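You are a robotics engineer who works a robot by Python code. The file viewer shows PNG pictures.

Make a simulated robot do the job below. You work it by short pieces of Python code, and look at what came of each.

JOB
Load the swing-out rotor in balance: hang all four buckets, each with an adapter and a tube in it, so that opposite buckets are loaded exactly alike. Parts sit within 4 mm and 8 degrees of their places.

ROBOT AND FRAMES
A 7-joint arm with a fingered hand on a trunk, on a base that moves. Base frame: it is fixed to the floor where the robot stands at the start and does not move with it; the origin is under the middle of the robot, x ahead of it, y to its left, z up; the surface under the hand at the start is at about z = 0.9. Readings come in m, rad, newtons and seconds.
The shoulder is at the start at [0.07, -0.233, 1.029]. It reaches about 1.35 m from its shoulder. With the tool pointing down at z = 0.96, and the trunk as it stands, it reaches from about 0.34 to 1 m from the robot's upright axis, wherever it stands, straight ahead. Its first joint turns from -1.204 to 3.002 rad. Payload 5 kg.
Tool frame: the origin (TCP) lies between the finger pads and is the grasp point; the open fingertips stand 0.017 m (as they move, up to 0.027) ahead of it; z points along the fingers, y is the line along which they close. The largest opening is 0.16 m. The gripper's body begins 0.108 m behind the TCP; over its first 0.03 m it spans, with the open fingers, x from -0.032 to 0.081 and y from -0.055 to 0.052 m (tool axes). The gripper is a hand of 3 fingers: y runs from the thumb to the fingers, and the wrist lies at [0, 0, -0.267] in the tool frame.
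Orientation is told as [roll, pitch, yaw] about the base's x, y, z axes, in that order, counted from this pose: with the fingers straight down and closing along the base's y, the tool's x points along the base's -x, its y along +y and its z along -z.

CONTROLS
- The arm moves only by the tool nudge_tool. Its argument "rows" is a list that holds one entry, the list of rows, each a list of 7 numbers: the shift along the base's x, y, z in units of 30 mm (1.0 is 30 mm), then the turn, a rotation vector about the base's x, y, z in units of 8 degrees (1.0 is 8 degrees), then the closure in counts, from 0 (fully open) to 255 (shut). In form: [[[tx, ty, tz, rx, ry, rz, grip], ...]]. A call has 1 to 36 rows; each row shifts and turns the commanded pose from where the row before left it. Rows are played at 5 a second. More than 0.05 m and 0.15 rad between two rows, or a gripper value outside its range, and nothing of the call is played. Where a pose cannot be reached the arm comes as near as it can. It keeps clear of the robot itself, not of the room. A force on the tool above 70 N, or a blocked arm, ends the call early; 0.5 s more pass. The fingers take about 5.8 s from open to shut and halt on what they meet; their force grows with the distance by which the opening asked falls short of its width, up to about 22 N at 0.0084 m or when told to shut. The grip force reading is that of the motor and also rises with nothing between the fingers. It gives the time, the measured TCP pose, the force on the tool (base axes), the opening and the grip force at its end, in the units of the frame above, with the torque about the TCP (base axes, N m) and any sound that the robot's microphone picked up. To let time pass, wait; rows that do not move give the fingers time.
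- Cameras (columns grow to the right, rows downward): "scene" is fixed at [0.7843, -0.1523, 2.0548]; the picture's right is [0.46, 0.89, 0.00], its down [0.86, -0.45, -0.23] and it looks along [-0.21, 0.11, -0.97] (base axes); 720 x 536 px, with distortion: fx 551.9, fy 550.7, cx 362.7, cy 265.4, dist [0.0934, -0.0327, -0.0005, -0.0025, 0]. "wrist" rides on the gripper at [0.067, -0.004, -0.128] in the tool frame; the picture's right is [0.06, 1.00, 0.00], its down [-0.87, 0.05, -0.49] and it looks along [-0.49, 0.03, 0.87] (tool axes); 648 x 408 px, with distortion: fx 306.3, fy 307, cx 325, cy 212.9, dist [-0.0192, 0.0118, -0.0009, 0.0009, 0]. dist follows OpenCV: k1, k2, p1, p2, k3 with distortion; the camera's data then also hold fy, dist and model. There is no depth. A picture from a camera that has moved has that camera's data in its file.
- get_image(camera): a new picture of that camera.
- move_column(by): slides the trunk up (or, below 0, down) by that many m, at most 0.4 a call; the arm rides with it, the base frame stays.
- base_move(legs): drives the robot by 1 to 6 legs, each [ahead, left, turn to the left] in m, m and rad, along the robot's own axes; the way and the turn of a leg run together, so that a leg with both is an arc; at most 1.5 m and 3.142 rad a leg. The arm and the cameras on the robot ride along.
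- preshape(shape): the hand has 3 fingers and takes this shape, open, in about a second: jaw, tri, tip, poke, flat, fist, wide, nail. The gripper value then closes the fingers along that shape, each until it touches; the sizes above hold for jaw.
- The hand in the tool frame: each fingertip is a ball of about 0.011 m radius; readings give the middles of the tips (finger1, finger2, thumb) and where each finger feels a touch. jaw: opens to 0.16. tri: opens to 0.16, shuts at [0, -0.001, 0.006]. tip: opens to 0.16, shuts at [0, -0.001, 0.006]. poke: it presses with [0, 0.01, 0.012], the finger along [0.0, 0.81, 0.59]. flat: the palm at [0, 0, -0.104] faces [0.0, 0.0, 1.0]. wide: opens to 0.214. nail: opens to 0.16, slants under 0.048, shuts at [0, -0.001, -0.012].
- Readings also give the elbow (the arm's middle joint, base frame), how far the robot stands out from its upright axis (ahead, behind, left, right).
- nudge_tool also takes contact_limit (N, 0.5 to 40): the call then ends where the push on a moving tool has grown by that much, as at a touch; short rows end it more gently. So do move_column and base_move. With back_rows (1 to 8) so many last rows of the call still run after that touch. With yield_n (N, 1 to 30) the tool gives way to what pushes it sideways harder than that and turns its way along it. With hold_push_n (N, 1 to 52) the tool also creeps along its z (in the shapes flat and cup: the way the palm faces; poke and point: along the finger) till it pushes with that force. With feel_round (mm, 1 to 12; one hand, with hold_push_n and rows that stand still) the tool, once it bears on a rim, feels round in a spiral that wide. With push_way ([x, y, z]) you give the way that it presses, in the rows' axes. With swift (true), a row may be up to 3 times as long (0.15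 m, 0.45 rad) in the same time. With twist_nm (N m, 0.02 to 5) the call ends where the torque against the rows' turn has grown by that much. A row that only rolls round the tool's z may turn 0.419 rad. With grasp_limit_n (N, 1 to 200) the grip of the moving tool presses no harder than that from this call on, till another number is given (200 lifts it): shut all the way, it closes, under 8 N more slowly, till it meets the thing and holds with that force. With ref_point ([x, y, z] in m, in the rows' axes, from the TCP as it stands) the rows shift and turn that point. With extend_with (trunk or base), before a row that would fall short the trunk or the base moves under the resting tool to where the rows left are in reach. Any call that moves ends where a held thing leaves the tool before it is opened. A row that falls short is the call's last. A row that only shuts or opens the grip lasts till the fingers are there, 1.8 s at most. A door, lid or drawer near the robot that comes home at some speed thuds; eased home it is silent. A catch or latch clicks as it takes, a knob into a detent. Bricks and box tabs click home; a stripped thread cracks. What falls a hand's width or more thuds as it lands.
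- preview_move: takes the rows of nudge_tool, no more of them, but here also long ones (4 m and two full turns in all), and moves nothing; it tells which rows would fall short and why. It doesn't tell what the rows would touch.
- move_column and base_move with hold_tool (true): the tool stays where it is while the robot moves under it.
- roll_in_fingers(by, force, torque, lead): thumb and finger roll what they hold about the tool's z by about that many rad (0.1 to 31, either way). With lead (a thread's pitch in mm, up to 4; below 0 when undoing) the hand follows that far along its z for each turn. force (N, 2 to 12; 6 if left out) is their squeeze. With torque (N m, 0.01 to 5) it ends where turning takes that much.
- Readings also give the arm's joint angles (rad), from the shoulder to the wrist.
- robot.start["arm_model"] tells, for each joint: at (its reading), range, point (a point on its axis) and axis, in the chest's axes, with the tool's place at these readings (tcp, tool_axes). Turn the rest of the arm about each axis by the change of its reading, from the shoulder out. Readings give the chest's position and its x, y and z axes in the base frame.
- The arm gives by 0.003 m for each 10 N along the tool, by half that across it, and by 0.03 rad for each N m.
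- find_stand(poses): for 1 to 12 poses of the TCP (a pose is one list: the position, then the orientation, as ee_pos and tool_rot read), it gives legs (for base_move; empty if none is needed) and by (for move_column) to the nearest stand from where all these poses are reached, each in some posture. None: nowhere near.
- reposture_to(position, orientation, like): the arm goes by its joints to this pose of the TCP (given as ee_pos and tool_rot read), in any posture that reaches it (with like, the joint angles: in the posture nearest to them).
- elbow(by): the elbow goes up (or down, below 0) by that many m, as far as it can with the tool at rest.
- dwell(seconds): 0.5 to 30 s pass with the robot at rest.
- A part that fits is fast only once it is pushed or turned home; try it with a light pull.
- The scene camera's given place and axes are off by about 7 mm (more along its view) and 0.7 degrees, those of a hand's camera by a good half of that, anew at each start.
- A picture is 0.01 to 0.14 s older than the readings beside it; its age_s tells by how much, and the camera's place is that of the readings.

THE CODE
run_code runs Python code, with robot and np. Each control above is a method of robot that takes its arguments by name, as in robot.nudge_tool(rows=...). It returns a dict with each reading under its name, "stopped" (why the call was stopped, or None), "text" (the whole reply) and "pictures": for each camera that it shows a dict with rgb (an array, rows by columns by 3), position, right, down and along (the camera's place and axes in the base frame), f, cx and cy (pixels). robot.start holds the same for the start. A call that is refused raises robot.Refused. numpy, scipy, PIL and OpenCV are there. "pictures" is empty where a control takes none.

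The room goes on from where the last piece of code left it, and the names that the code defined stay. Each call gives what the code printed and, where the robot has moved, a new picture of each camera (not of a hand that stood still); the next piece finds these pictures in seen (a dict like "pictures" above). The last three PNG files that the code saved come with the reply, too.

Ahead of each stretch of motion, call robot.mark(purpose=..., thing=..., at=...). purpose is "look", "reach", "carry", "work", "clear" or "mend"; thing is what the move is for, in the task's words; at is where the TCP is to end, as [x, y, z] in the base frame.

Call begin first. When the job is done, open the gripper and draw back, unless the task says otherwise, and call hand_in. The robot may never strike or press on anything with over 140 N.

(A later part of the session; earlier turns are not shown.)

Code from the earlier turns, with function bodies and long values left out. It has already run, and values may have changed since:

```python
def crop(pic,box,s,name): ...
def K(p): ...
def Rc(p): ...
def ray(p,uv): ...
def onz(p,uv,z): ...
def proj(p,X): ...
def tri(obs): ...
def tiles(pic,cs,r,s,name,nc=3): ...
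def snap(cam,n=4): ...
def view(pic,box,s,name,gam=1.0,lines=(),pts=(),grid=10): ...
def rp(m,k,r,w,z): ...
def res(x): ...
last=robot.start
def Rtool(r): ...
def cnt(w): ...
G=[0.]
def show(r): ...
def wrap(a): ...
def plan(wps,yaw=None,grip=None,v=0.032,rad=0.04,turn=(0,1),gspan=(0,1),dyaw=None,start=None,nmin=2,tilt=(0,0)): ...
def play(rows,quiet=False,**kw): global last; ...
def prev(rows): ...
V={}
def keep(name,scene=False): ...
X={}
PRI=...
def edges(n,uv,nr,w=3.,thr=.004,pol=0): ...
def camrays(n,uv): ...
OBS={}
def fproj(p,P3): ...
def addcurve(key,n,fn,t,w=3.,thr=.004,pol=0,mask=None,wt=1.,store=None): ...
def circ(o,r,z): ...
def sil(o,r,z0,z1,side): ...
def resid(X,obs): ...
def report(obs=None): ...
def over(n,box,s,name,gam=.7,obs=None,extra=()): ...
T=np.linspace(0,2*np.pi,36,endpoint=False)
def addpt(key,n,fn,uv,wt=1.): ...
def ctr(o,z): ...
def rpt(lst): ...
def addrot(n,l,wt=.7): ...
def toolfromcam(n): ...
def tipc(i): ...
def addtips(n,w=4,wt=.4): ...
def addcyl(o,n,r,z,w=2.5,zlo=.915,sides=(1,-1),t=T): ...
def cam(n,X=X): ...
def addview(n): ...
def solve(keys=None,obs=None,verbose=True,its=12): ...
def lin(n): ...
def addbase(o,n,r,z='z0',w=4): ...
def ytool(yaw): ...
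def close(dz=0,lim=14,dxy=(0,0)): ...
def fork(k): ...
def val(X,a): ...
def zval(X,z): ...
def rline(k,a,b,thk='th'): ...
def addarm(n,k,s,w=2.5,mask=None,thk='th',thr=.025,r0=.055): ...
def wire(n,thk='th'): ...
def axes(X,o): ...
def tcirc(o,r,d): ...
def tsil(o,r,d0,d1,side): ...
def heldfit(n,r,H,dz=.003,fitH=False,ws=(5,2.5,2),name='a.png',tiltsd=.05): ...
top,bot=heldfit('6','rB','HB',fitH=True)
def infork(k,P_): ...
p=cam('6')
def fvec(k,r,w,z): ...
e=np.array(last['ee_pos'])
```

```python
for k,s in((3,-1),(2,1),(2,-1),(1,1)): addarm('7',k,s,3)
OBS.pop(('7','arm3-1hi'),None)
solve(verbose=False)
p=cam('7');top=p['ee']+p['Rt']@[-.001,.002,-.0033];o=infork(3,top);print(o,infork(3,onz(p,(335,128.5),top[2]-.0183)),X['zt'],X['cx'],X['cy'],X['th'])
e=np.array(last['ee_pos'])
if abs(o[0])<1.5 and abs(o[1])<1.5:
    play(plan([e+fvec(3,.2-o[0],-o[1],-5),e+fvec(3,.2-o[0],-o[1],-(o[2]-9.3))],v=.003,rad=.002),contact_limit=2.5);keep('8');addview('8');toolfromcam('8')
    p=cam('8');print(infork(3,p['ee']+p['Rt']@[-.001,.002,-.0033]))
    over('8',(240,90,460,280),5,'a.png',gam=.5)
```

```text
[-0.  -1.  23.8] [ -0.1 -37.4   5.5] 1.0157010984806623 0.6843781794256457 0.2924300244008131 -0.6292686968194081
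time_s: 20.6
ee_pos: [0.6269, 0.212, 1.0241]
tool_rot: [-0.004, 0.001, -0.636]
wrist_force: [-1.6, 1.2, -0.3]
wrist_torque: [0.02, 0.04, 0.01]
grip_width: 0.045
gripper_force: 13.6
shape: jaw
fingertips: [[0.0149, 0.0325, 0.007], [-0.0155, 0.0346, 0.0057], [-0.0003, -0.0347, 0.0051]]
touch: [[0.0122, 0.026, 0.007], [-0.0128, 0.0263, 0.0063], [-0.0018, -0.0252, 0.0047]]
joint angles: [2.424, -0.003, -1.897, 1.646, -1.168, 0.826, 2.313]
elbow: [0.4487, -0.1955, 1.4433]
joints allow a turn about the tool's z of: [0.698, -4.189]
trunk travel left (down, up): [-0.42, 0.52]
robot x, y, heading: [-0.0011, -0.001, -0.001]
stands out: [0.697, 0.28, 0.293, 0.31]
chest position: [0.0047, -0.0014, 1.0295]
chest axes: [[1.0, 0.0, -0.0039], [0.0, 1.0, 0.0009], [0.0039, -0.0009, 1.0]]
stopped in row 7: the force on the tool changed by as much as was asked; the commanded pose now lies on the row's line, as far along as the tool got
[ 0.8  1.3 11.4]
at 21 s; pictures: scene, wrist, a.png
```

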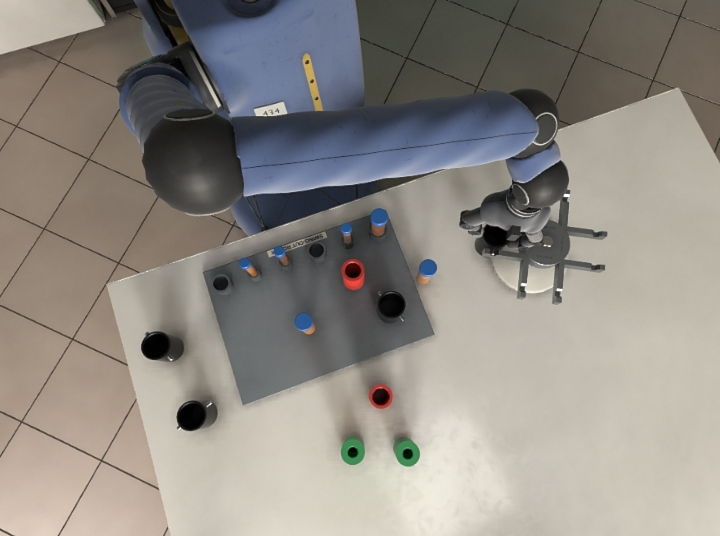

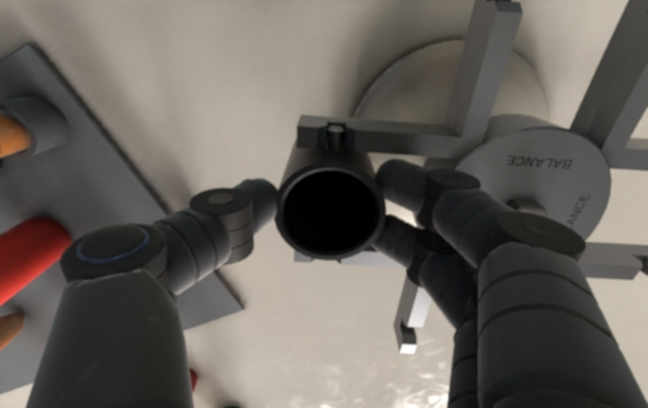

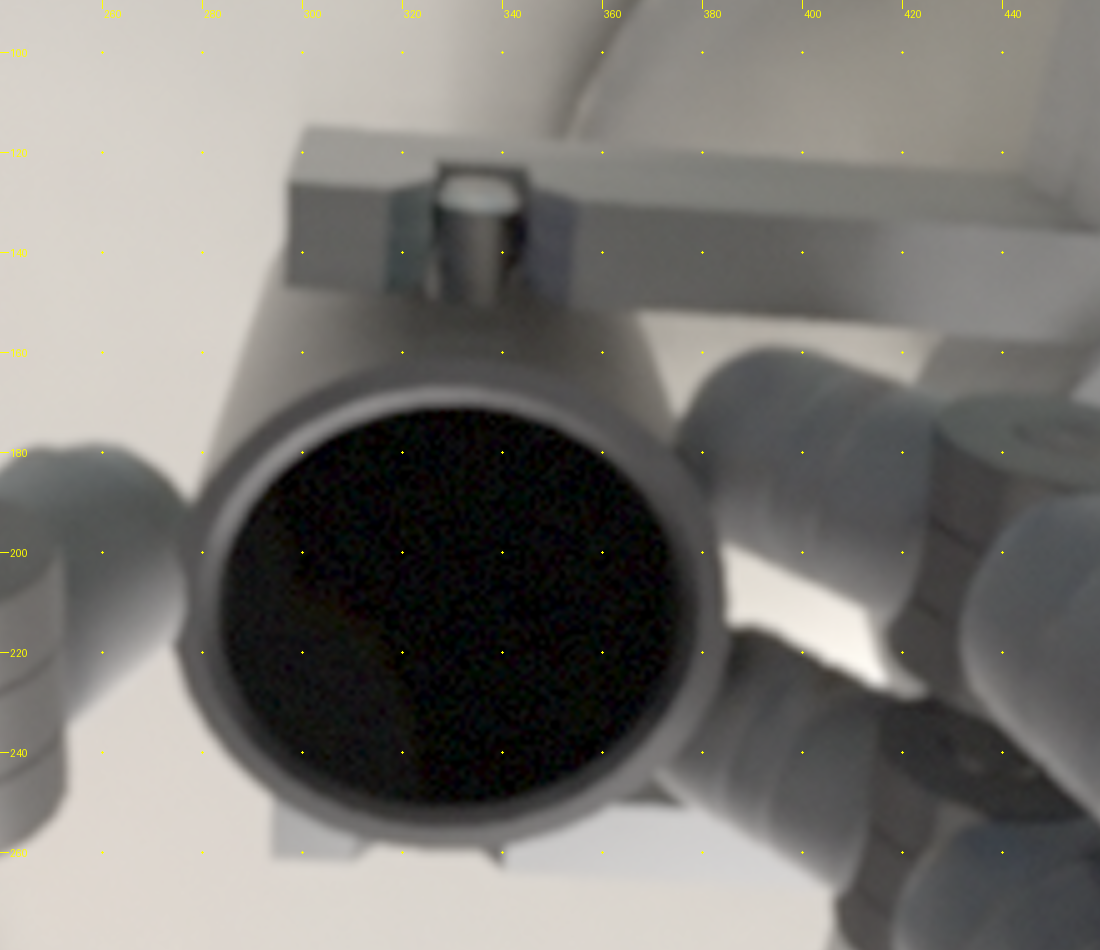

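```python
s=cam('S0')
X.update(zB3=.99,zA1=1.0)
for o,uv,r,z in(('B1',(155,345.3),'rB','zB'),('B2',(191,415.3),'rB','zB'),('B3',(391.3,303.8),'rB','zB3'),('R1',(352.5,269.8),'rA','zA1')):
    q=onz(s,uv,X[z]);X[o+'x'],X[o+'y']=q[:2]
    for i in range(2): addcurve(o,'S0',circ(o,r,z),T,w=1.5);solve([o+'x',o+'y'],verbose=i)
HANG={3:np.array(last['ee_pos'])}
e=np.array(last['ee_pos'])
robot.mark(purpose='clear',thing='first bucket',at=(e+[0,0,.06]).tolist())
play([[0,0,0,0,0,0,cnt(.056)]])
keep('9');addview('9');toolfromcam('9')
view(V['9'],(240,90,460,280),4,'a.png',.5)
if 'touch' not in last or all(t is None for t in last['touch']):
    tg=np.array([X['B3x'],X['B3y'],1.06])
    robot.mark(purpose='reach',thing='second bucket',at=[tg[0],tg[1],.987])
    play(plan([e+[0,0,.075],[.65,.02,1.09],tg],yaw=13.4,turn=(.3,1),grip=cnt(.067),gspan=(.3,1)));keep('10',True);addview('10');toolfromcam('10')
```

```text
B1x 0.5143±0.3; B1y -0.4565±0.2
B2x 0.6634±0.2; B2y -0.4474±0.2
B3x 0.6518±0.3; B3y -0.0247±0.2
R1x 0.5585±0.3; R1y -0.0612±0.3
time_s: 21.8
ee_pos: [0.627, 0.2118, 1.0241]
tool_rot: [-0.004, 0.0, -0.636]
wrist_force: [-0.3, -0.6, -0.1]
mean force: [-0.08, 0.21, 0.0]
wrist_torque: [0.0, 0.01, 0.02]
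grip_width: 0.055
gripper_force: 0.1
shape: jaw
fingertips: [[0.0145, 0.0393, 0.0072], [-0.0144, 0.039, 0.0061], [-0.0002, -0.0394, 0.0055]]
joint angles: [2.424, -0.003, -1.897, 1.646, -1.168, 0.826, 2.313]
elbow: [0.4487, -0.1955, 1.4433]
joints allow a turn about the tool's z of: [0.698, -4.189]
trunk travel left (down, up): [-0.42, 0.52]
robot x, y, heading: [-0.0011, -0.001, -0.001]
stands out: [0.699, 0.28, 0.295, 0.31]
chest position: [0.0048, -0.0015, 1.0295]
chest axes: [[1.0, 0.0, -0.0039], [0.0, 1.0, 0.001], [0.0039, -0.001, 1.0]]
time_s: 24.9
ee_pos: [0.6517, -0.0211, 1.0613]
tool_rot: [0.004, -0.001, 0.238]
wrist_force: [0.0, -0.2, -0.1]
wrist_torque: [-0.01, -0.04, -0.03]
grip_width: 0.0667
gripper_force: 0.1
shape: jaw
fingertips: [[0.0153, 0.0432, 0.0056], [-0.0151, 0.0438, 0.005], [0.0001, -0.0456, 0.0046]]
joint angles: [2.604, 0.307, -2.15, 1.864, -1.086, 0.867, 1.248]
elbow: [0.3656, -0.3721, 1.4888]
joints allow a turn about the tool's z of: [1.745, -4.363]
trunk travel left (down, up): [-0.42, 0.52]
robot x, y, heading: [-0.0011, -0.001, -0.001]
stands out: [0.708, 0.28, 0.28, 0.466]
chest position: [0.0036, -0.0036, 1.0284]
chest axes: [[1.0, -0.0001, -0.0035], [0.0001, 1.0, 0.0024], [0.0035, -0.0024, 1.0]]
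at 25 s; pictures: scene, wrist, a.png
```

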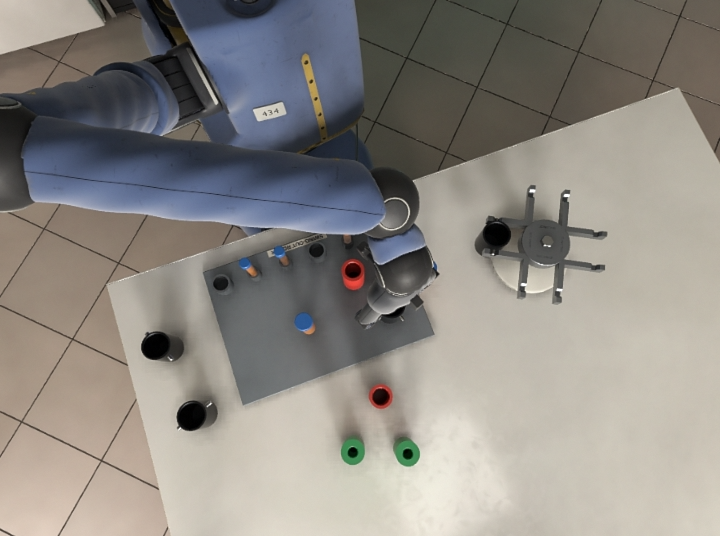

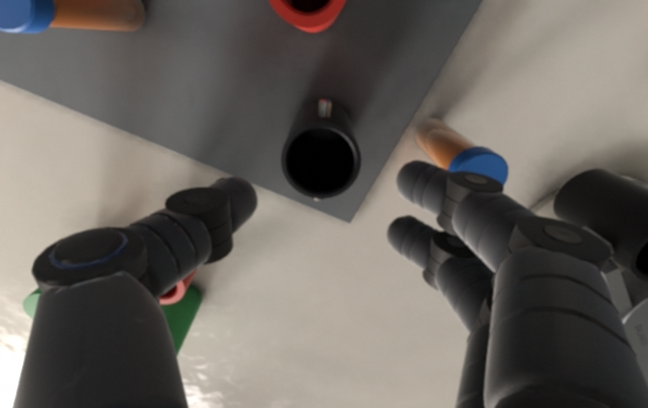

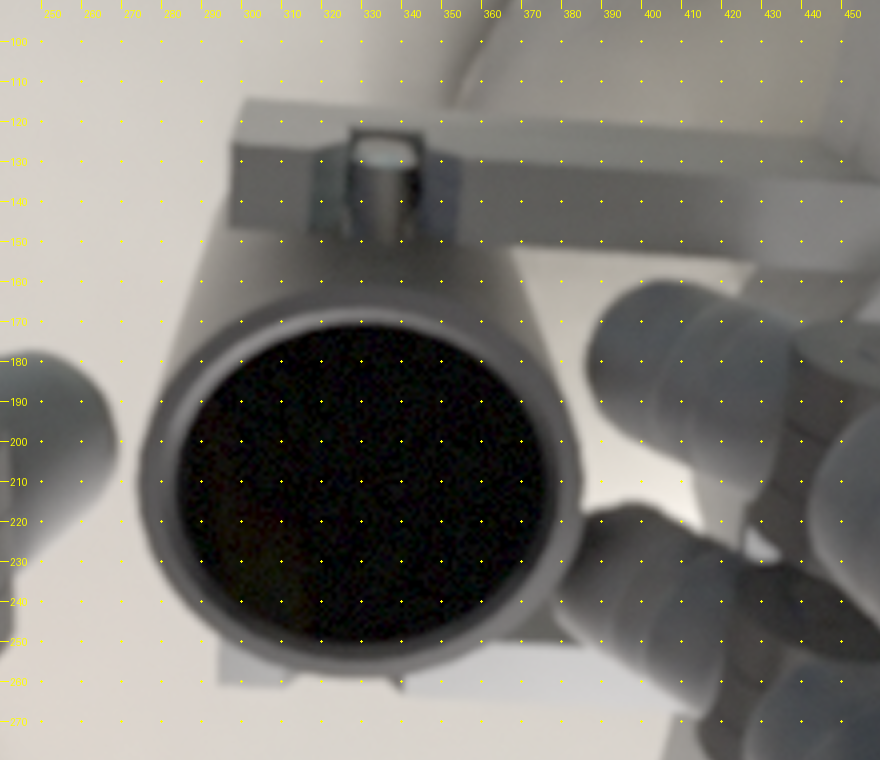

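```python
X.update(rL=.0175,zL2=1.025);q=onz(cam('S0'),(427.8,266.8),1.025);X['L2x'],X['L2y']=q[:2]
print(tri([(cam('S0'),(427.8,266.8)),(cam('10'),(481,168))]))
for w in(5,2.5):
    addcyl('B3','10','rB','zB3',w=w);solve(['B3x','B3y','zB3'])
addtips('10',wt=.2);solve()
over('10',(260,80,520,220),5,'a.png',gam=.6)
```

```text
(array([0.6207, 0.0722, 1.0033]), [array([ 0.2, -0.7]), array([-2.4,  0.9])])
B3x 0.6517±0.2; B3y -0.0258±0.1; zB3 0.9922±0.4
B3x 0.6511±0.2; B3y -0.0259±0.1; zB3 0.9932±0.4
wtx -0.0009±0.4; wty -0.0027±0.4; wtz -0.0040±0.7; wrx 0.0035±1.3; wry 0.0049±1.3; wrz -0.0092±1.7; stx 0.0007±3.3; sty -0.0056±3.6; stz 0.0037±2.1; srx -0.0075±3.3; sry -0.0048±3.1; srz -0.0013±1.7; wb -0.2984±42.0; sb -0.0346±40.0; rtip 0.0102±0.4; B4x 0.8291±0.5; B4y -0.0128±0.4; R2x 0.7952±0.5; R2y -0.1251±0.5; G1x 0.8572±0.7; G1y -0.2153±0.7; G2x 0.9052±0.6; G2y -0.1285±0.6; rB 0.0269±0.1; rA 0.0218±0.1; zB 0.9857±0.8; zA 0.9962±0.8; cx 0.6841±0.5; cy 0.2923±0.5; th -0.6293±1.7; zt 1.0159±0.9; h 0.0242±0.3; L 0.1135±0.2; w1 0.0283±0.1; w2 0.0385±0.1; rc 0.0862±0.4; rn1 0.0908±0.8; rn2 0.0994±1.0; dn 0.0114±0.7; rth 0.0109±0.4; z0 0.9039±50.0; B5x 0.8617±0.5; B5y 0.0281±0.4; HB 0.0820±3.0; Hx 0.6294±50.0; Hy 0.2162±50.0; Hz 1.1181±50.0; Ha 0.0000±50.0; Hb 0.0000±50.0; zB3 0.9937±1.1; zA1 1.0182±9.9; B1x 0.5132±1.2; B1y -0.4584±1.4; B2x 0.6628±1.0; B2y -0.4494±1.3; B3x 0.6516±0.5; B3y -0.0257±0.5; R1x 0.5617±2.2; R1y -0.0634±1.0; rL 0.0175±50.0; zL2 1.0250±50.0; L2x 0.6251±50.0; L2y 0.0666±50.0
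at 25 s; pictures: a.png
```

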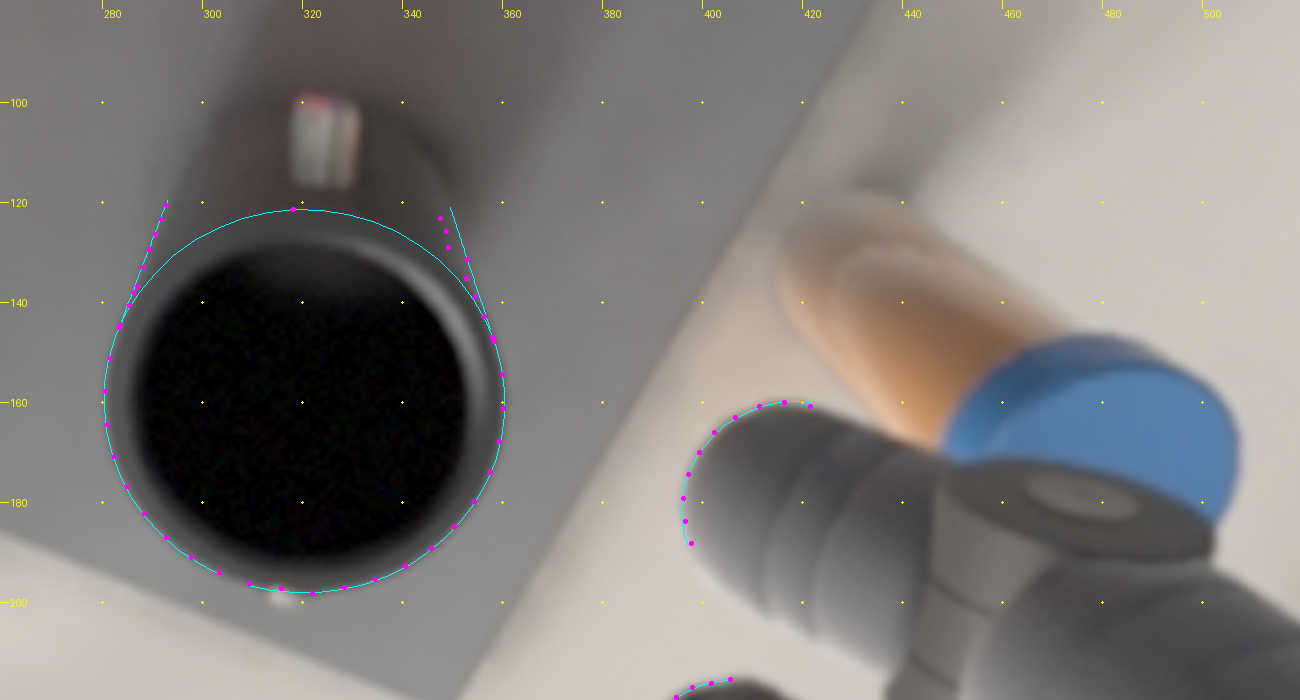

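```python
def pinyaw(n,a,b,z):
    p=cam(n);A=onz(p,a,z-.018);B=onz(p,b,z-.016);d=B-A;print('pins',(A+B)/2,np.linalg.norm(d));return np.degrees(np.arctan2(d[1],d[0]))
N=[10]
def kv(scene=False):
    N[0]+=1;n=str(N[0]);keep(n,scene);addview(n);toolfromcam(n);print('view',n);return n
ya=pinyaw('10',(325,100),(315.5,200.5),X['zB3']);print(ya)
def brief(r=None):
    r=r or last
    print(' | '.join(l for l in r['text'].split('\n') if not l.startswith(('shape','elbow','trunk','robot x','stands','chest'))))
def go(*a,kw={},**k):
    r=play(plan(*a,**k),quiet=True,**kw);brief(r);return r
tg=np.array([X['B3x'],X['B3y'],X['zB3']-.003])-.0018*ytool(ya)
go([tg+[0,0,.04],tg],yaw=ya,turn=(0,.6),v=.015,kw=dict(contact_limit=4));n=kv()
```

```text
pins [ 0.6517 -0.0263  0.9767] 0.07417072951748246
11.972619888113703
time_s: 28.2 | ee_pos: [0.6524, -0.029, 0.9897] | tool_rot: [0.003, -0.004, 0.207] | wrist_force: [0.1, -0.6, -0.4] | wrist_torque: [-0.01, -0.01, 0.01] | grip_width: 0.0667 | gripper_force: 0.1 | fingertips: [[0.0153, 0.0432, 0.0056], [-0.0151, 0.0438, 0.005], [0.0001, -0.0456, 0.0046]] | joint angles: [2.524, 0.337, -2.147, 1.944, -1.045, 0.744, 1.34] | joints allow a turn about the tool's z of: [1.745, -4.538]
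view 11
at 28 s; pictures: scene, wrist
```

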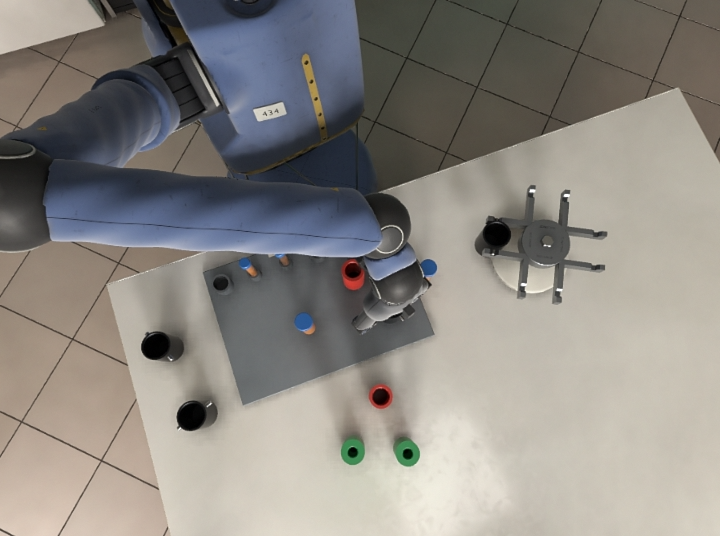

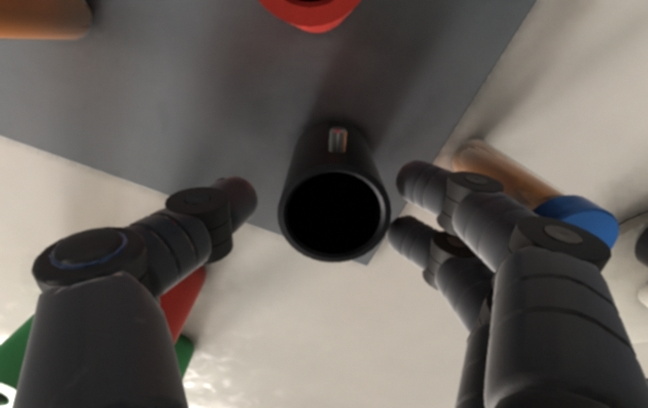

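```python
def close(d=(0,0,0),lim=14):
    d=np.array(d,float)
    r=play([[*(d/.03),0,0,0,G[0]+4]]*(1 if d.any() else 0)+[[0,0,0,0,0,0,255]],quiet=True,grasp_limit_n=lim);brief(r);return r
def ntouch(): return sum(t is not None and not isinstance(t,str) for t in last.get('touch',[]))
close(.0012*ytool(12));print(last.get('touch'))
assert .042<last['grip_width']<.049
c,ya=fork(0);e=np.array(last['ee_pos']);tg=c-.002*ytool(ya)
robot.mark(purpose='carry',thing='second bucket',at=[tg[0],tg[1],1.024])
go([e+[0,0,.125],[.73,.12,1.13],[tg[0],tg[1],1.115]],yaw=ya,turn=(.3,1));n=kv(True)
top,bot=heldfit(n,'rB','HB');print(infork(0,top),infork(0,bot))
over(n,(0,0,648,408),2,'b.png',extra=wire(n))
```

```text
time_s: 29.8 | ee_pos: [0.6525, -0.0286, 0.9886] | tool_rot: [0.003, -0.004, 0.207] | wrist_force: [0.8, 0.4, 0.3] | wrist_torque: [-0.03, 0.01, 0.03] | grip_width: 0.0462 | gripper_force: 13.7 | fingertips: [[0.0146, 0.033, 0.0065], [-0.0153, 0.0339, 0.0063], [-0.0002, -0.0342, 0.0042]] | touch: [[0.0119, 0.0249, 0.0056], [-0.013, 0.0256, 0.0052], [-0.0017, -0.0253, 0.0036]] | joint angles: [2.522, 0.335, -2.147, 1.944, -1.045, 0.744, 1.342] | joints allow a turn about the tool's z of: [1.745, -4.538]
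[[0.0119, 0.0249, 0.0056], [-0.013, 0.0256, 0.0052], [-0.0017, -0.0253, 0.0036]]
time_s: 35.0 | ee_pos: [0.7634, 0.237, 1.115] | tool_rot: [-0.002, -0.001, 0.937] | wrist_force: [-0.2, 0.3, -2.7] | wrist_torque: [-0.03, -0.02, 0.02] | grip_width: 0.0462 | gripper_force: 13.7 | fingertips: [[0.0146, 0.033, 0.0065], [-0.0153, 0.0339, 0.0063], [-0.0002, -0.0342, 0.0042]] | touch: [[0.0125, 0.0246, 0.0058], [-0.0136, 0.0259, 0.0067], [-0.0017, -0.0249, 0.0039]] | joint angles: [2.506, -0.234, -2.232, 1.15, -1.175, 1.169, 0.365] | joints allow a turn about the tool's z of: [2.793, -0.175]
view 12
Hx 0.7620±0.1; Hy 0.2385±0.1; Hz 1.1197±0.2; Ha -0.0032±1.9; Hb -0.0094±1.6
top [0.762  0.2385 1.1197] bottom [0.7618 0.2378 1.0377] in tool [-0.0021  0.0015 -0.0053] [-0.0012  0.0014  0.0767]
[ -0.5   2.4 103.9] [-0.2  1.6 21.9]
at 35 s; pictures: scene, wrist, a.png, b.png
```

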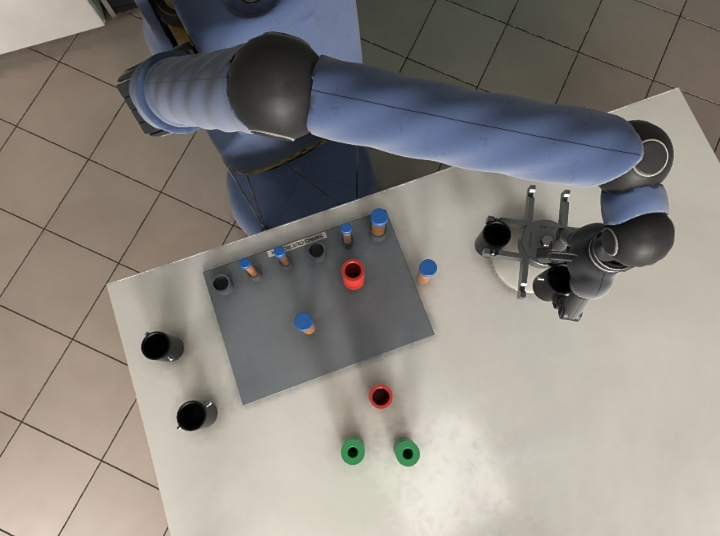

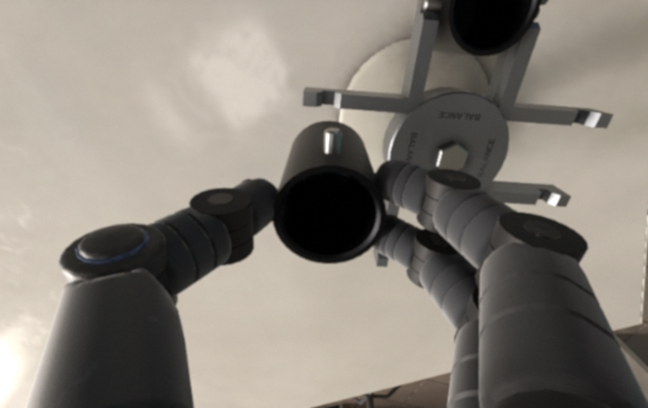

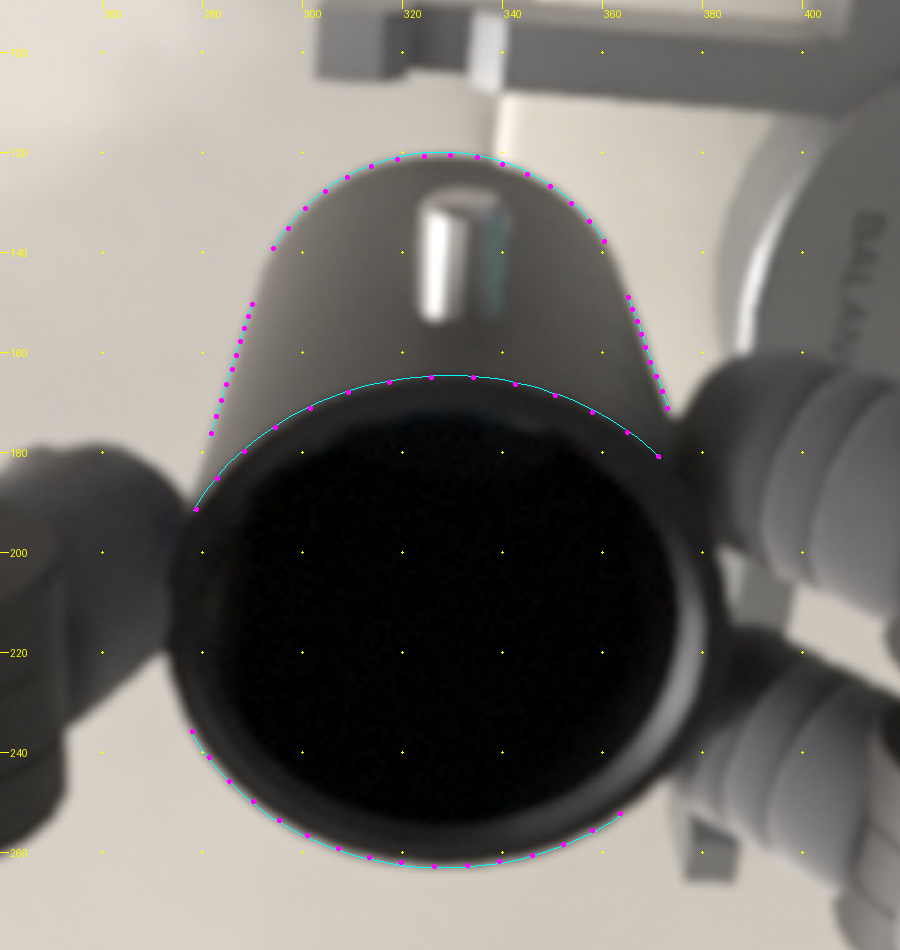

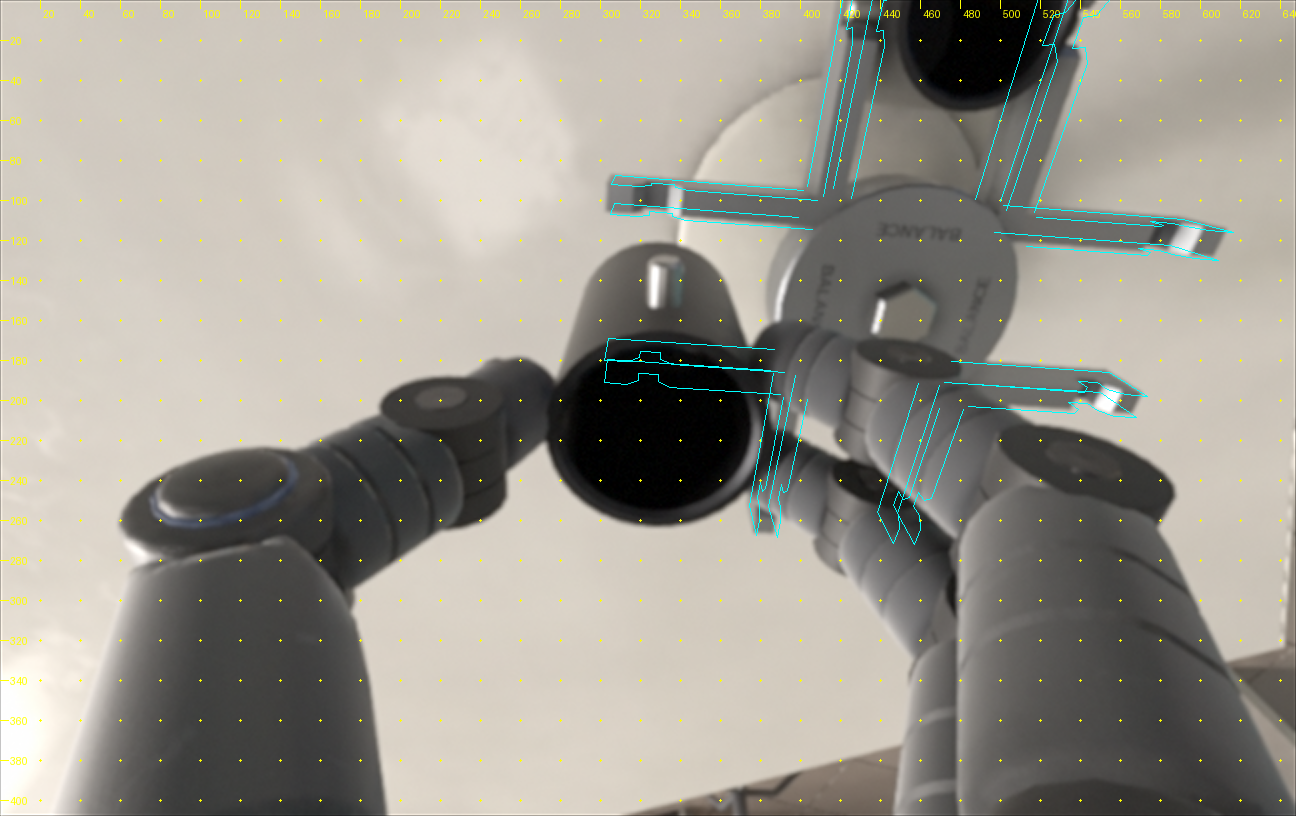

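```python
PRI['zA1']=(1.0042,.001)
def gkeys(): return [k for k in X if k[0]!='H']
def rotview(n,arms,ws=(4,2.5),drop=()):
    for w in ws:
        for k,s in arms: addarm(n,k%4,s,w)
        for d in drop: OBS.pop((n,d),None)
        solve(gkeys(),verbose=False,its=6)
    print('view corr',np.round([1000*X['v%s_%d'%(n,i)] for i in range(6)],1),{k:round(X[k],4) for k in('cx','cy','th','zt','wtx','wty','wtz')},[round(float(np.median(abs(v))),2) for k,v in resid(X,{k:o for k,o in OBS.items() if k[0]==n}).items()])
rotview(n,[(0,-1),(2,1),(2,-1),(3,1)])
top,bot=heldfit(n,'rB','HB',dz=.005,name=None);ot,ob=infork(0,top),infork(0,bot);print(ot,ob,infork(0,onz(cam(n),(332.5,129.7),top[2]-.0183)))
p=cam(n);INH=p['Rt'].T@(top-p['ee'])
o=(ot+ob)/2;e=np.array(last['ee_pos'])
rows=plan([e+fvec(0,.2-o[0],-o[1],-12),e+fvec(0,.2-o[0],-o[1],-(ot[2]-24))],v=.012,rad=.005)
r=play(np.r_[rows,[[0,0,0,0,0,0,255]]*2],quiet=True,contact_limit=3);brief();n=kv()
rotview(n,[(0,-1),(2,1),(3,1)],drop=['arm0-1hi'])
p=cam(n);top=p['ee']+p['Rt']@INH;o=infork(0,top);print(o,infork(0,onz(p,(332.5,129.7),top[2]-.0183)))
```

```text
view corr [-0.4  1.   0.6  0.8  0.6 -1. ] {'cx': 0.6849, 'cy': 0.2921, 'th': -0.6296, 'zt': 1.0151, 'wtx': -0.0006, 'wty': -0.0027, 'wtz': -0.0032} [0.12, 0.06, 0.08, 0.07, 0.07, 0.12, 0.22, 0.06, 0.03, 0.1, 0.18]
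Hx 0.7616±0.1; Hy 0.2400±0.1; Hz 1.1198±0.2; Ha -0.0031±1.9; Hb -0.0080±1.6
top [0.7616 0.24   1.1198] bottom [0.7614 0.2393 1.0378] in tool [-0.0025  0.0018 -0.0047] [-0.0017  0.0017  0.0773]
[ -2.4   3.1 104.7] [-2.2  2.4 22.7] [ -1.5 -34.1  86.4]
time_s: 39.5 | ee_pos: [0.7622, 0.2306, 1.0349] | tool_rot: [-0.002, -0.003, 0.937] | wrist_force: [0.4, 0.1, -1.5] | mean force: [-0.04, -0.01, -1.79] | wrist_torque: [0.0, -0.03, 0.01] | grip_width: 0.0462 | gripper_force: 13.9 | fingertips: [[0.0146, 0.033, 0.0065], [-0.0153, 0.0339, 0.0063], [-0.0002, -0.0342, 0.0042]] | touch: [[0.0118, 0.0252, 0.0058], [-0.0132, 0.0257, 0.0058], [-0.0022, -0.0248, 0.0042]] | joint angles: [2.405, -0.161, -2.131, 1.279, -1.147, 0.976, 0.476] | joints allow a turn about the tool's z of: [2.618, -1.571]
view 13
view corr [-0.2  0.4 -0.5  0.  -0.3  0.2] {'cx': 0.6851, 'cy': 0.292, 'th': -0.6298, 'zt': 1.0152, 'wtx': -0.0005, 'wty': -0.0026, 'wtz': -0.003} [0.12, 0.33, 0.03, 0.05, 0.2, 0.12]
[ 0.8 -1.4 23.6] [  1.6 -38.4   5.3]
at 40 s; pictures: scene, wrist
```

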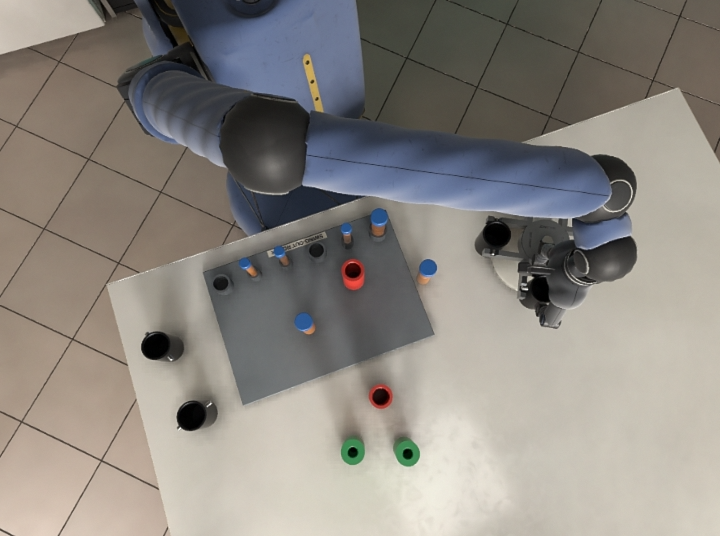

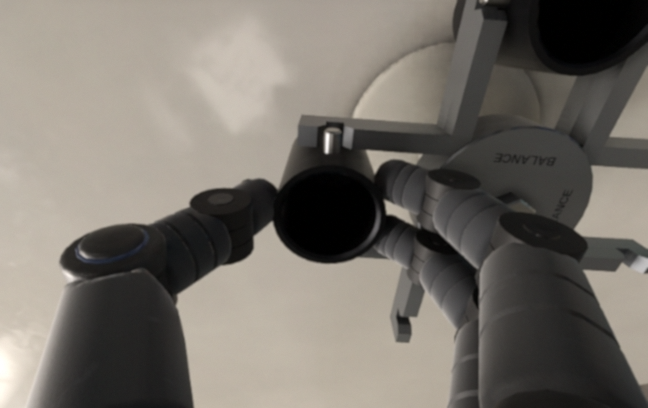

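```python
def seat(k,o,dyaw=0):
    e=np.array(last['ee_pos']);d=(.8*(.2-o[0]),-.8*o[1])
    rows=plan([e+fvec(k,*d,-5),e+fvec(k,*d,-(o[2]-9.5))],v=.003,rad=.002)
    rows[:3,5]=dyaw/8/3
    play(rows,quiet=True,contact_limit=2.5);brief();n=kv()
    p=cam(n);print(infork(k,p['ee']+p['Rt']@INH));view(V[n],(240,90,460,280),4,'a.png',.5,grid=20);return n
n=seat(0,o,-1.2)
```

```text
time_s: 41.8 | ee_pos: [0.7647, 0.2322, 1.0213] | tool_rot: [-0.003, -0.001, 0.924] | wrist_force: [0.0, 0.0, -0.7] | wrist_torque: [0.0, 0.01, 0.0] | grip_width: 0.0462 | gripper_force: 14.2 | fingertips: [[0.0146, 0.033, 0.0065], [-0.0153, 0.0339, 0.0063], [-0.0002, -0.0342, 0.0042]] | touch: [[0.0117, 0.0252, 0.0055], [-0.0133, 0.0267, 0.0055], [-0.0018, -0.025, 0.0044]] | joint angles: [2.388, -0.157, -2.122, 1.288, -1.147, 0.953, 0.499] | joints allow a turn about the tool's z of: [2.618, -1.745] | stopped in row 7: the force on the tool changed by as much as was asked; the commanded pose now lies on the row's line, as far along as the tool got
view 14
[ 0.8  0.6 11. ]
at 42 s; pictures: scene, wrist, a.png
```

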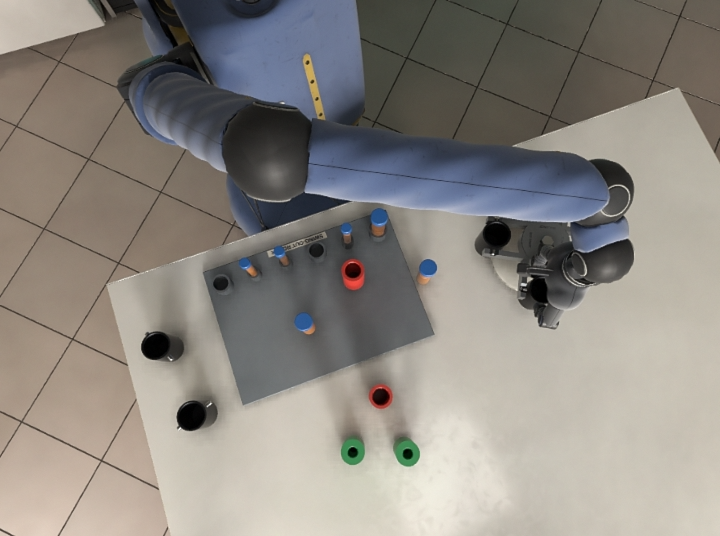

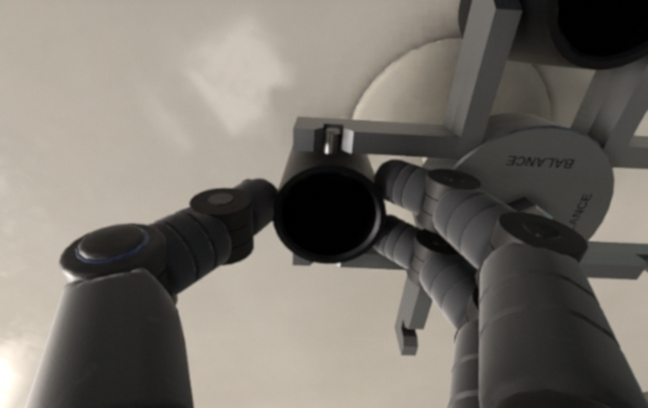

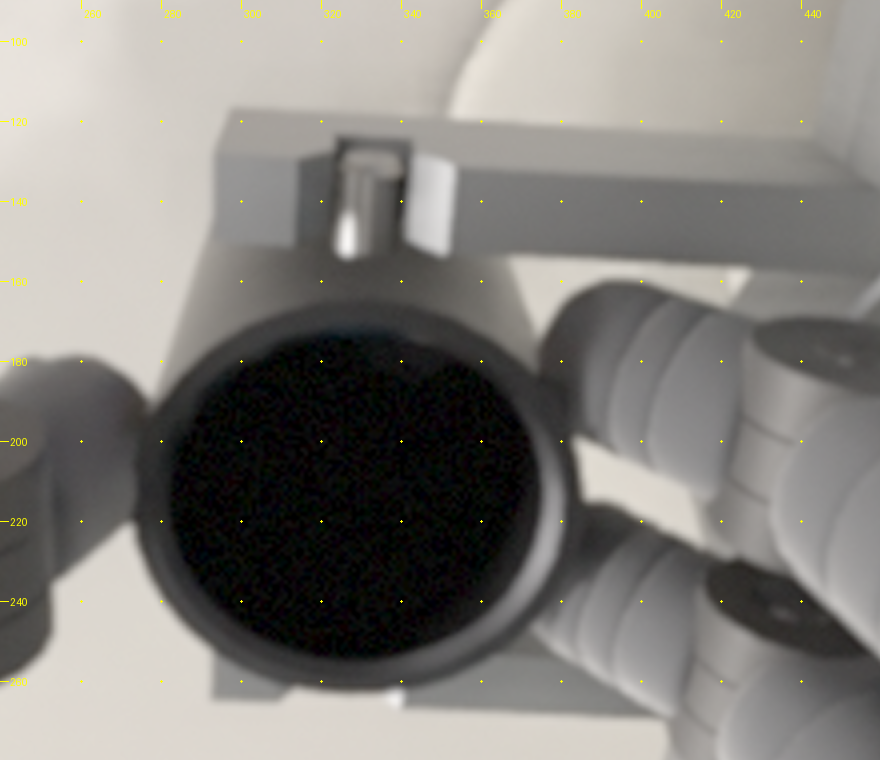

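```python
def ok(rows):
    rows=np.array(rows)
    if len(rows)>36:
        rows=np.array([np.r_[c[:,:6].sum(0),c[-1,6]] for c in np.array_split(rows,int(np.ceil(len(rows)/2)))])
    t=robot.preview_move(rows=[rows.tolist()])['text']
    if 'every row is in reach' not in t: print(t);return False
    return True
def release(w,thing):
    e=np.array(last['ee_pos']);robot.mark(purpose='clear',thing=thing,at=(e+[0,0,.06]).tolist())
    play([[0,0,0,0,0,0,cnt(w)]],quiet=True);brief();return kv()
HANG[0]=e=np.array(last['ee_pos']);tg=np.array([X['B2x'],X['B2y'],1.055])
W=[e+[0,0,.08],[.67,-.39,1.095],tg];A=dict(yaw=102.7,turn=(.2,.95),grip=cnt(.068),gspan=(.3,1),v=.04)
G0=G[0];G[0]=cnt(.056);good=ok(plan(W,**A));G[0]=G0
if good:
    n=release(.056,'second bucket');REL={3:'9',0:n}
    assert ntouch()==0
    robot.mark(purpose='reach',thing='third bucket',at=[tg[0],tg[1],.983])
    go(W,**A);n=kv(True)
```

```text
time_s: 43.0 | ee_pos: [0.7621, 0.231, 1.0226] | tool_rot: [-0.003, -0.001, 0.924] | wrist_force: [-0.7, 0.3, -0.4] | mean force: [0.2, -0.02, -0.11] | wrist_torque: [0.01, 0.0, 0.02] | grip_width: 0.055 | gripper_force: 0.1 | fingertips: [[0.0158, 0.0384, 0.0065], [-0.0155, 0.0377, 0.0064], [0.0, -0.0391, 0.0048]] | joint angles: [2.388, -0.155, -2.121, 1.29, -1.147, 0.951, 0.501] | joints allow a turn about the tool's z of: [2.618, -1.745]
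view 15
time_s: 49.0 | ee_pos: [0.6624, -0.445, 1.0546] | tool_rot: [-0.002, -0.001, 1.792] | wrist_force: [-0.6, -0.2, -0.3] | wrist_torque: [-0.03, -0.03, 0.01] | grip_width: 0.0669 | gripper_force: 0.2 | fingertips: [[0.0149, 0.0441, 0.0064], [-0.0152, 0.0447, 0.0068], [-0.0002, -0.0455, 0.0037]] | joint angles: [2.78, 0.752, -2.56, 1.806, -1.428, 0.738, -1.108] | joints allow a turn about the tool's z of: [4.014, -1.745]
view 16
at 49 s; pictures: scene, wrist
```

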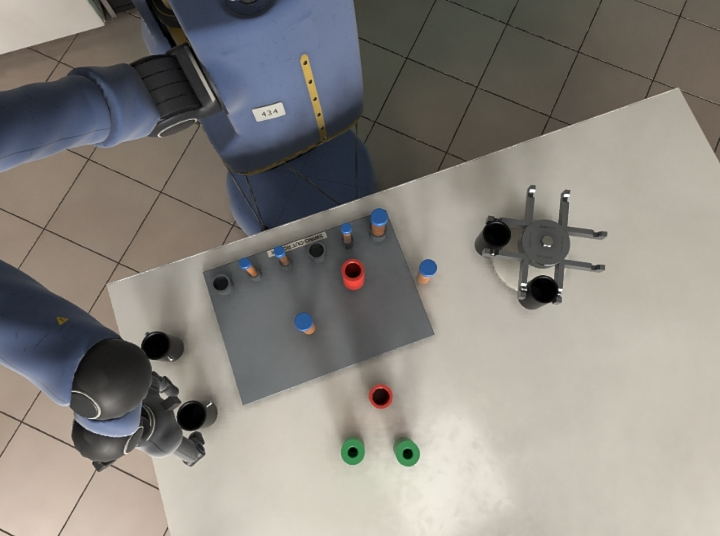

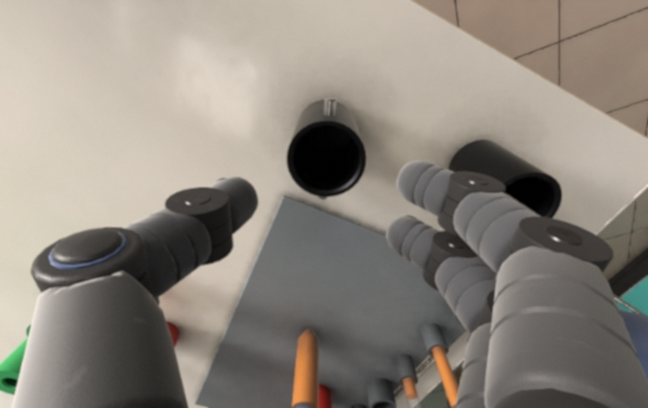

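```python
view(V[n],(280,310,480,408),7,'a.png',.9,grid=20)
for w in(5,2.5):
    addcyl('B2',n,'rB','zB',w=w);solve(['B2x','B2y'],{k:o for k,o in OBS.items() if k[0]==n})
solve(gkeys(),verbose=False,its=6);print(X['B2x'],X['B2y'],X['zB'],np.round([1000*X['v%s_%d'%(n,i)] for i in range(6)],1))
over(n,(260,80,400,220),6,'b.png',gam=.6)
```

```text
B2x 0.6611±0.1; B2y -0.4456±0.1
B2x 0.6611±0.1; B2y -0.4457±0.1
0.6618866185443857 -0.4467336342705325 0.985707496923813 [ 0.5 -0.4 -0.3 -0.3 -0.2  0. ]
at 49 s; pictures: a.png, b.png
```

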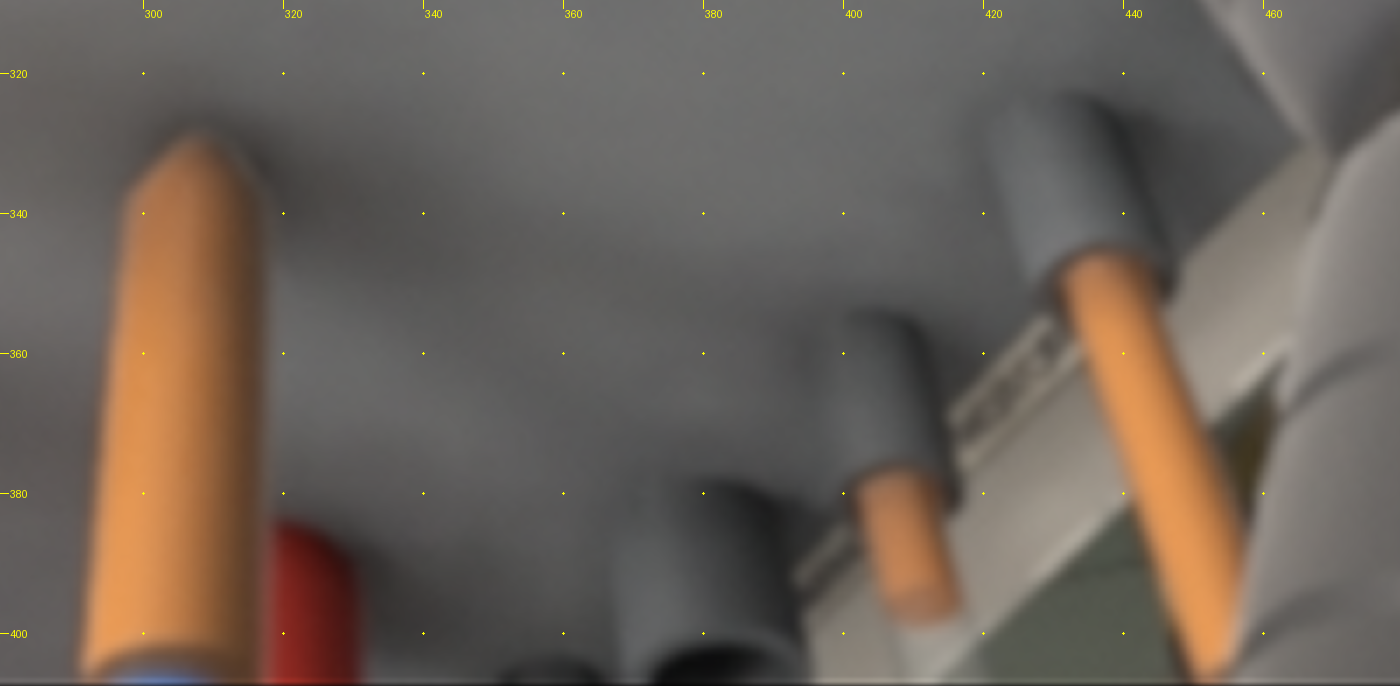

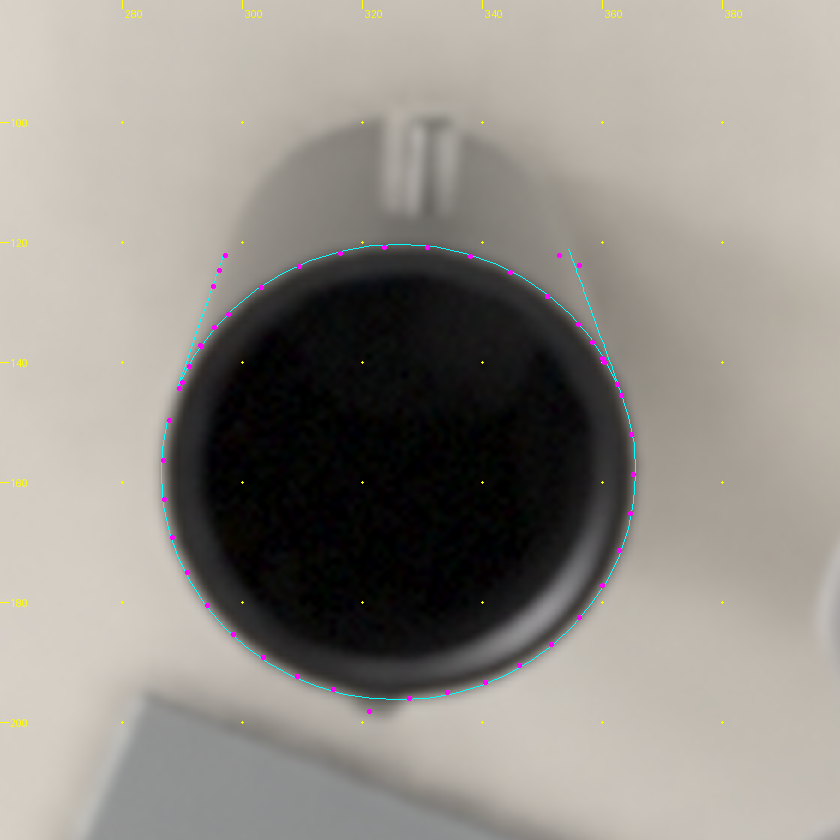

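```python
ya=pinyaw(n,(330,99.5),(322.5,198.3),X['zB']);print(ya)
def xtool(yaw): return -np.array([np.cos(np.radians(yaw)),np.sin(np.radians(yaw)),0])
def rel(n,P_): return np.array(P_)-cam(n)['ee']+np.array(last['ee_pos'])
tg=rel(n,[X['B2x'],X['B2y'],X['zB']-.0035])-.0018*ytool(ya)+.001*xtool(ya)
go([tg+[0,0,.04],tg],yaw=ya,turn=(0,.6),v=.015,kw=dict(contact_limit=4));n=kv()
```

```text
pins [ 0.6619 -0.4468  0.9687] 0.0732052740445318
102.52140007421079
time_s: 52.4 | ee_pos: [0.6648, -0.4468, 0.9825] | tool_rot: [-0.002, -0.001, 1.792] | wrist_force: [0.5, 0.5, -0.4] | wrist_torque: [-0.03, -0.01, -0.02] | grip_width: 0.0669 | gripper_force: 0.0 | fingertips: [[0.0149, 0.0441, 0.0064], [-0.0152, 0.0447, 0.0068], [-0.0002, -0.0455, 0.0037]] | joint angles: [2.707, 0.82, -2.543, 1.885, -1.363, 0.635, -1.025] | joints allow a turn about the tool's z of: [4.014, -1.92]
view 17
at 52 s; pictures: scene, wrist
```

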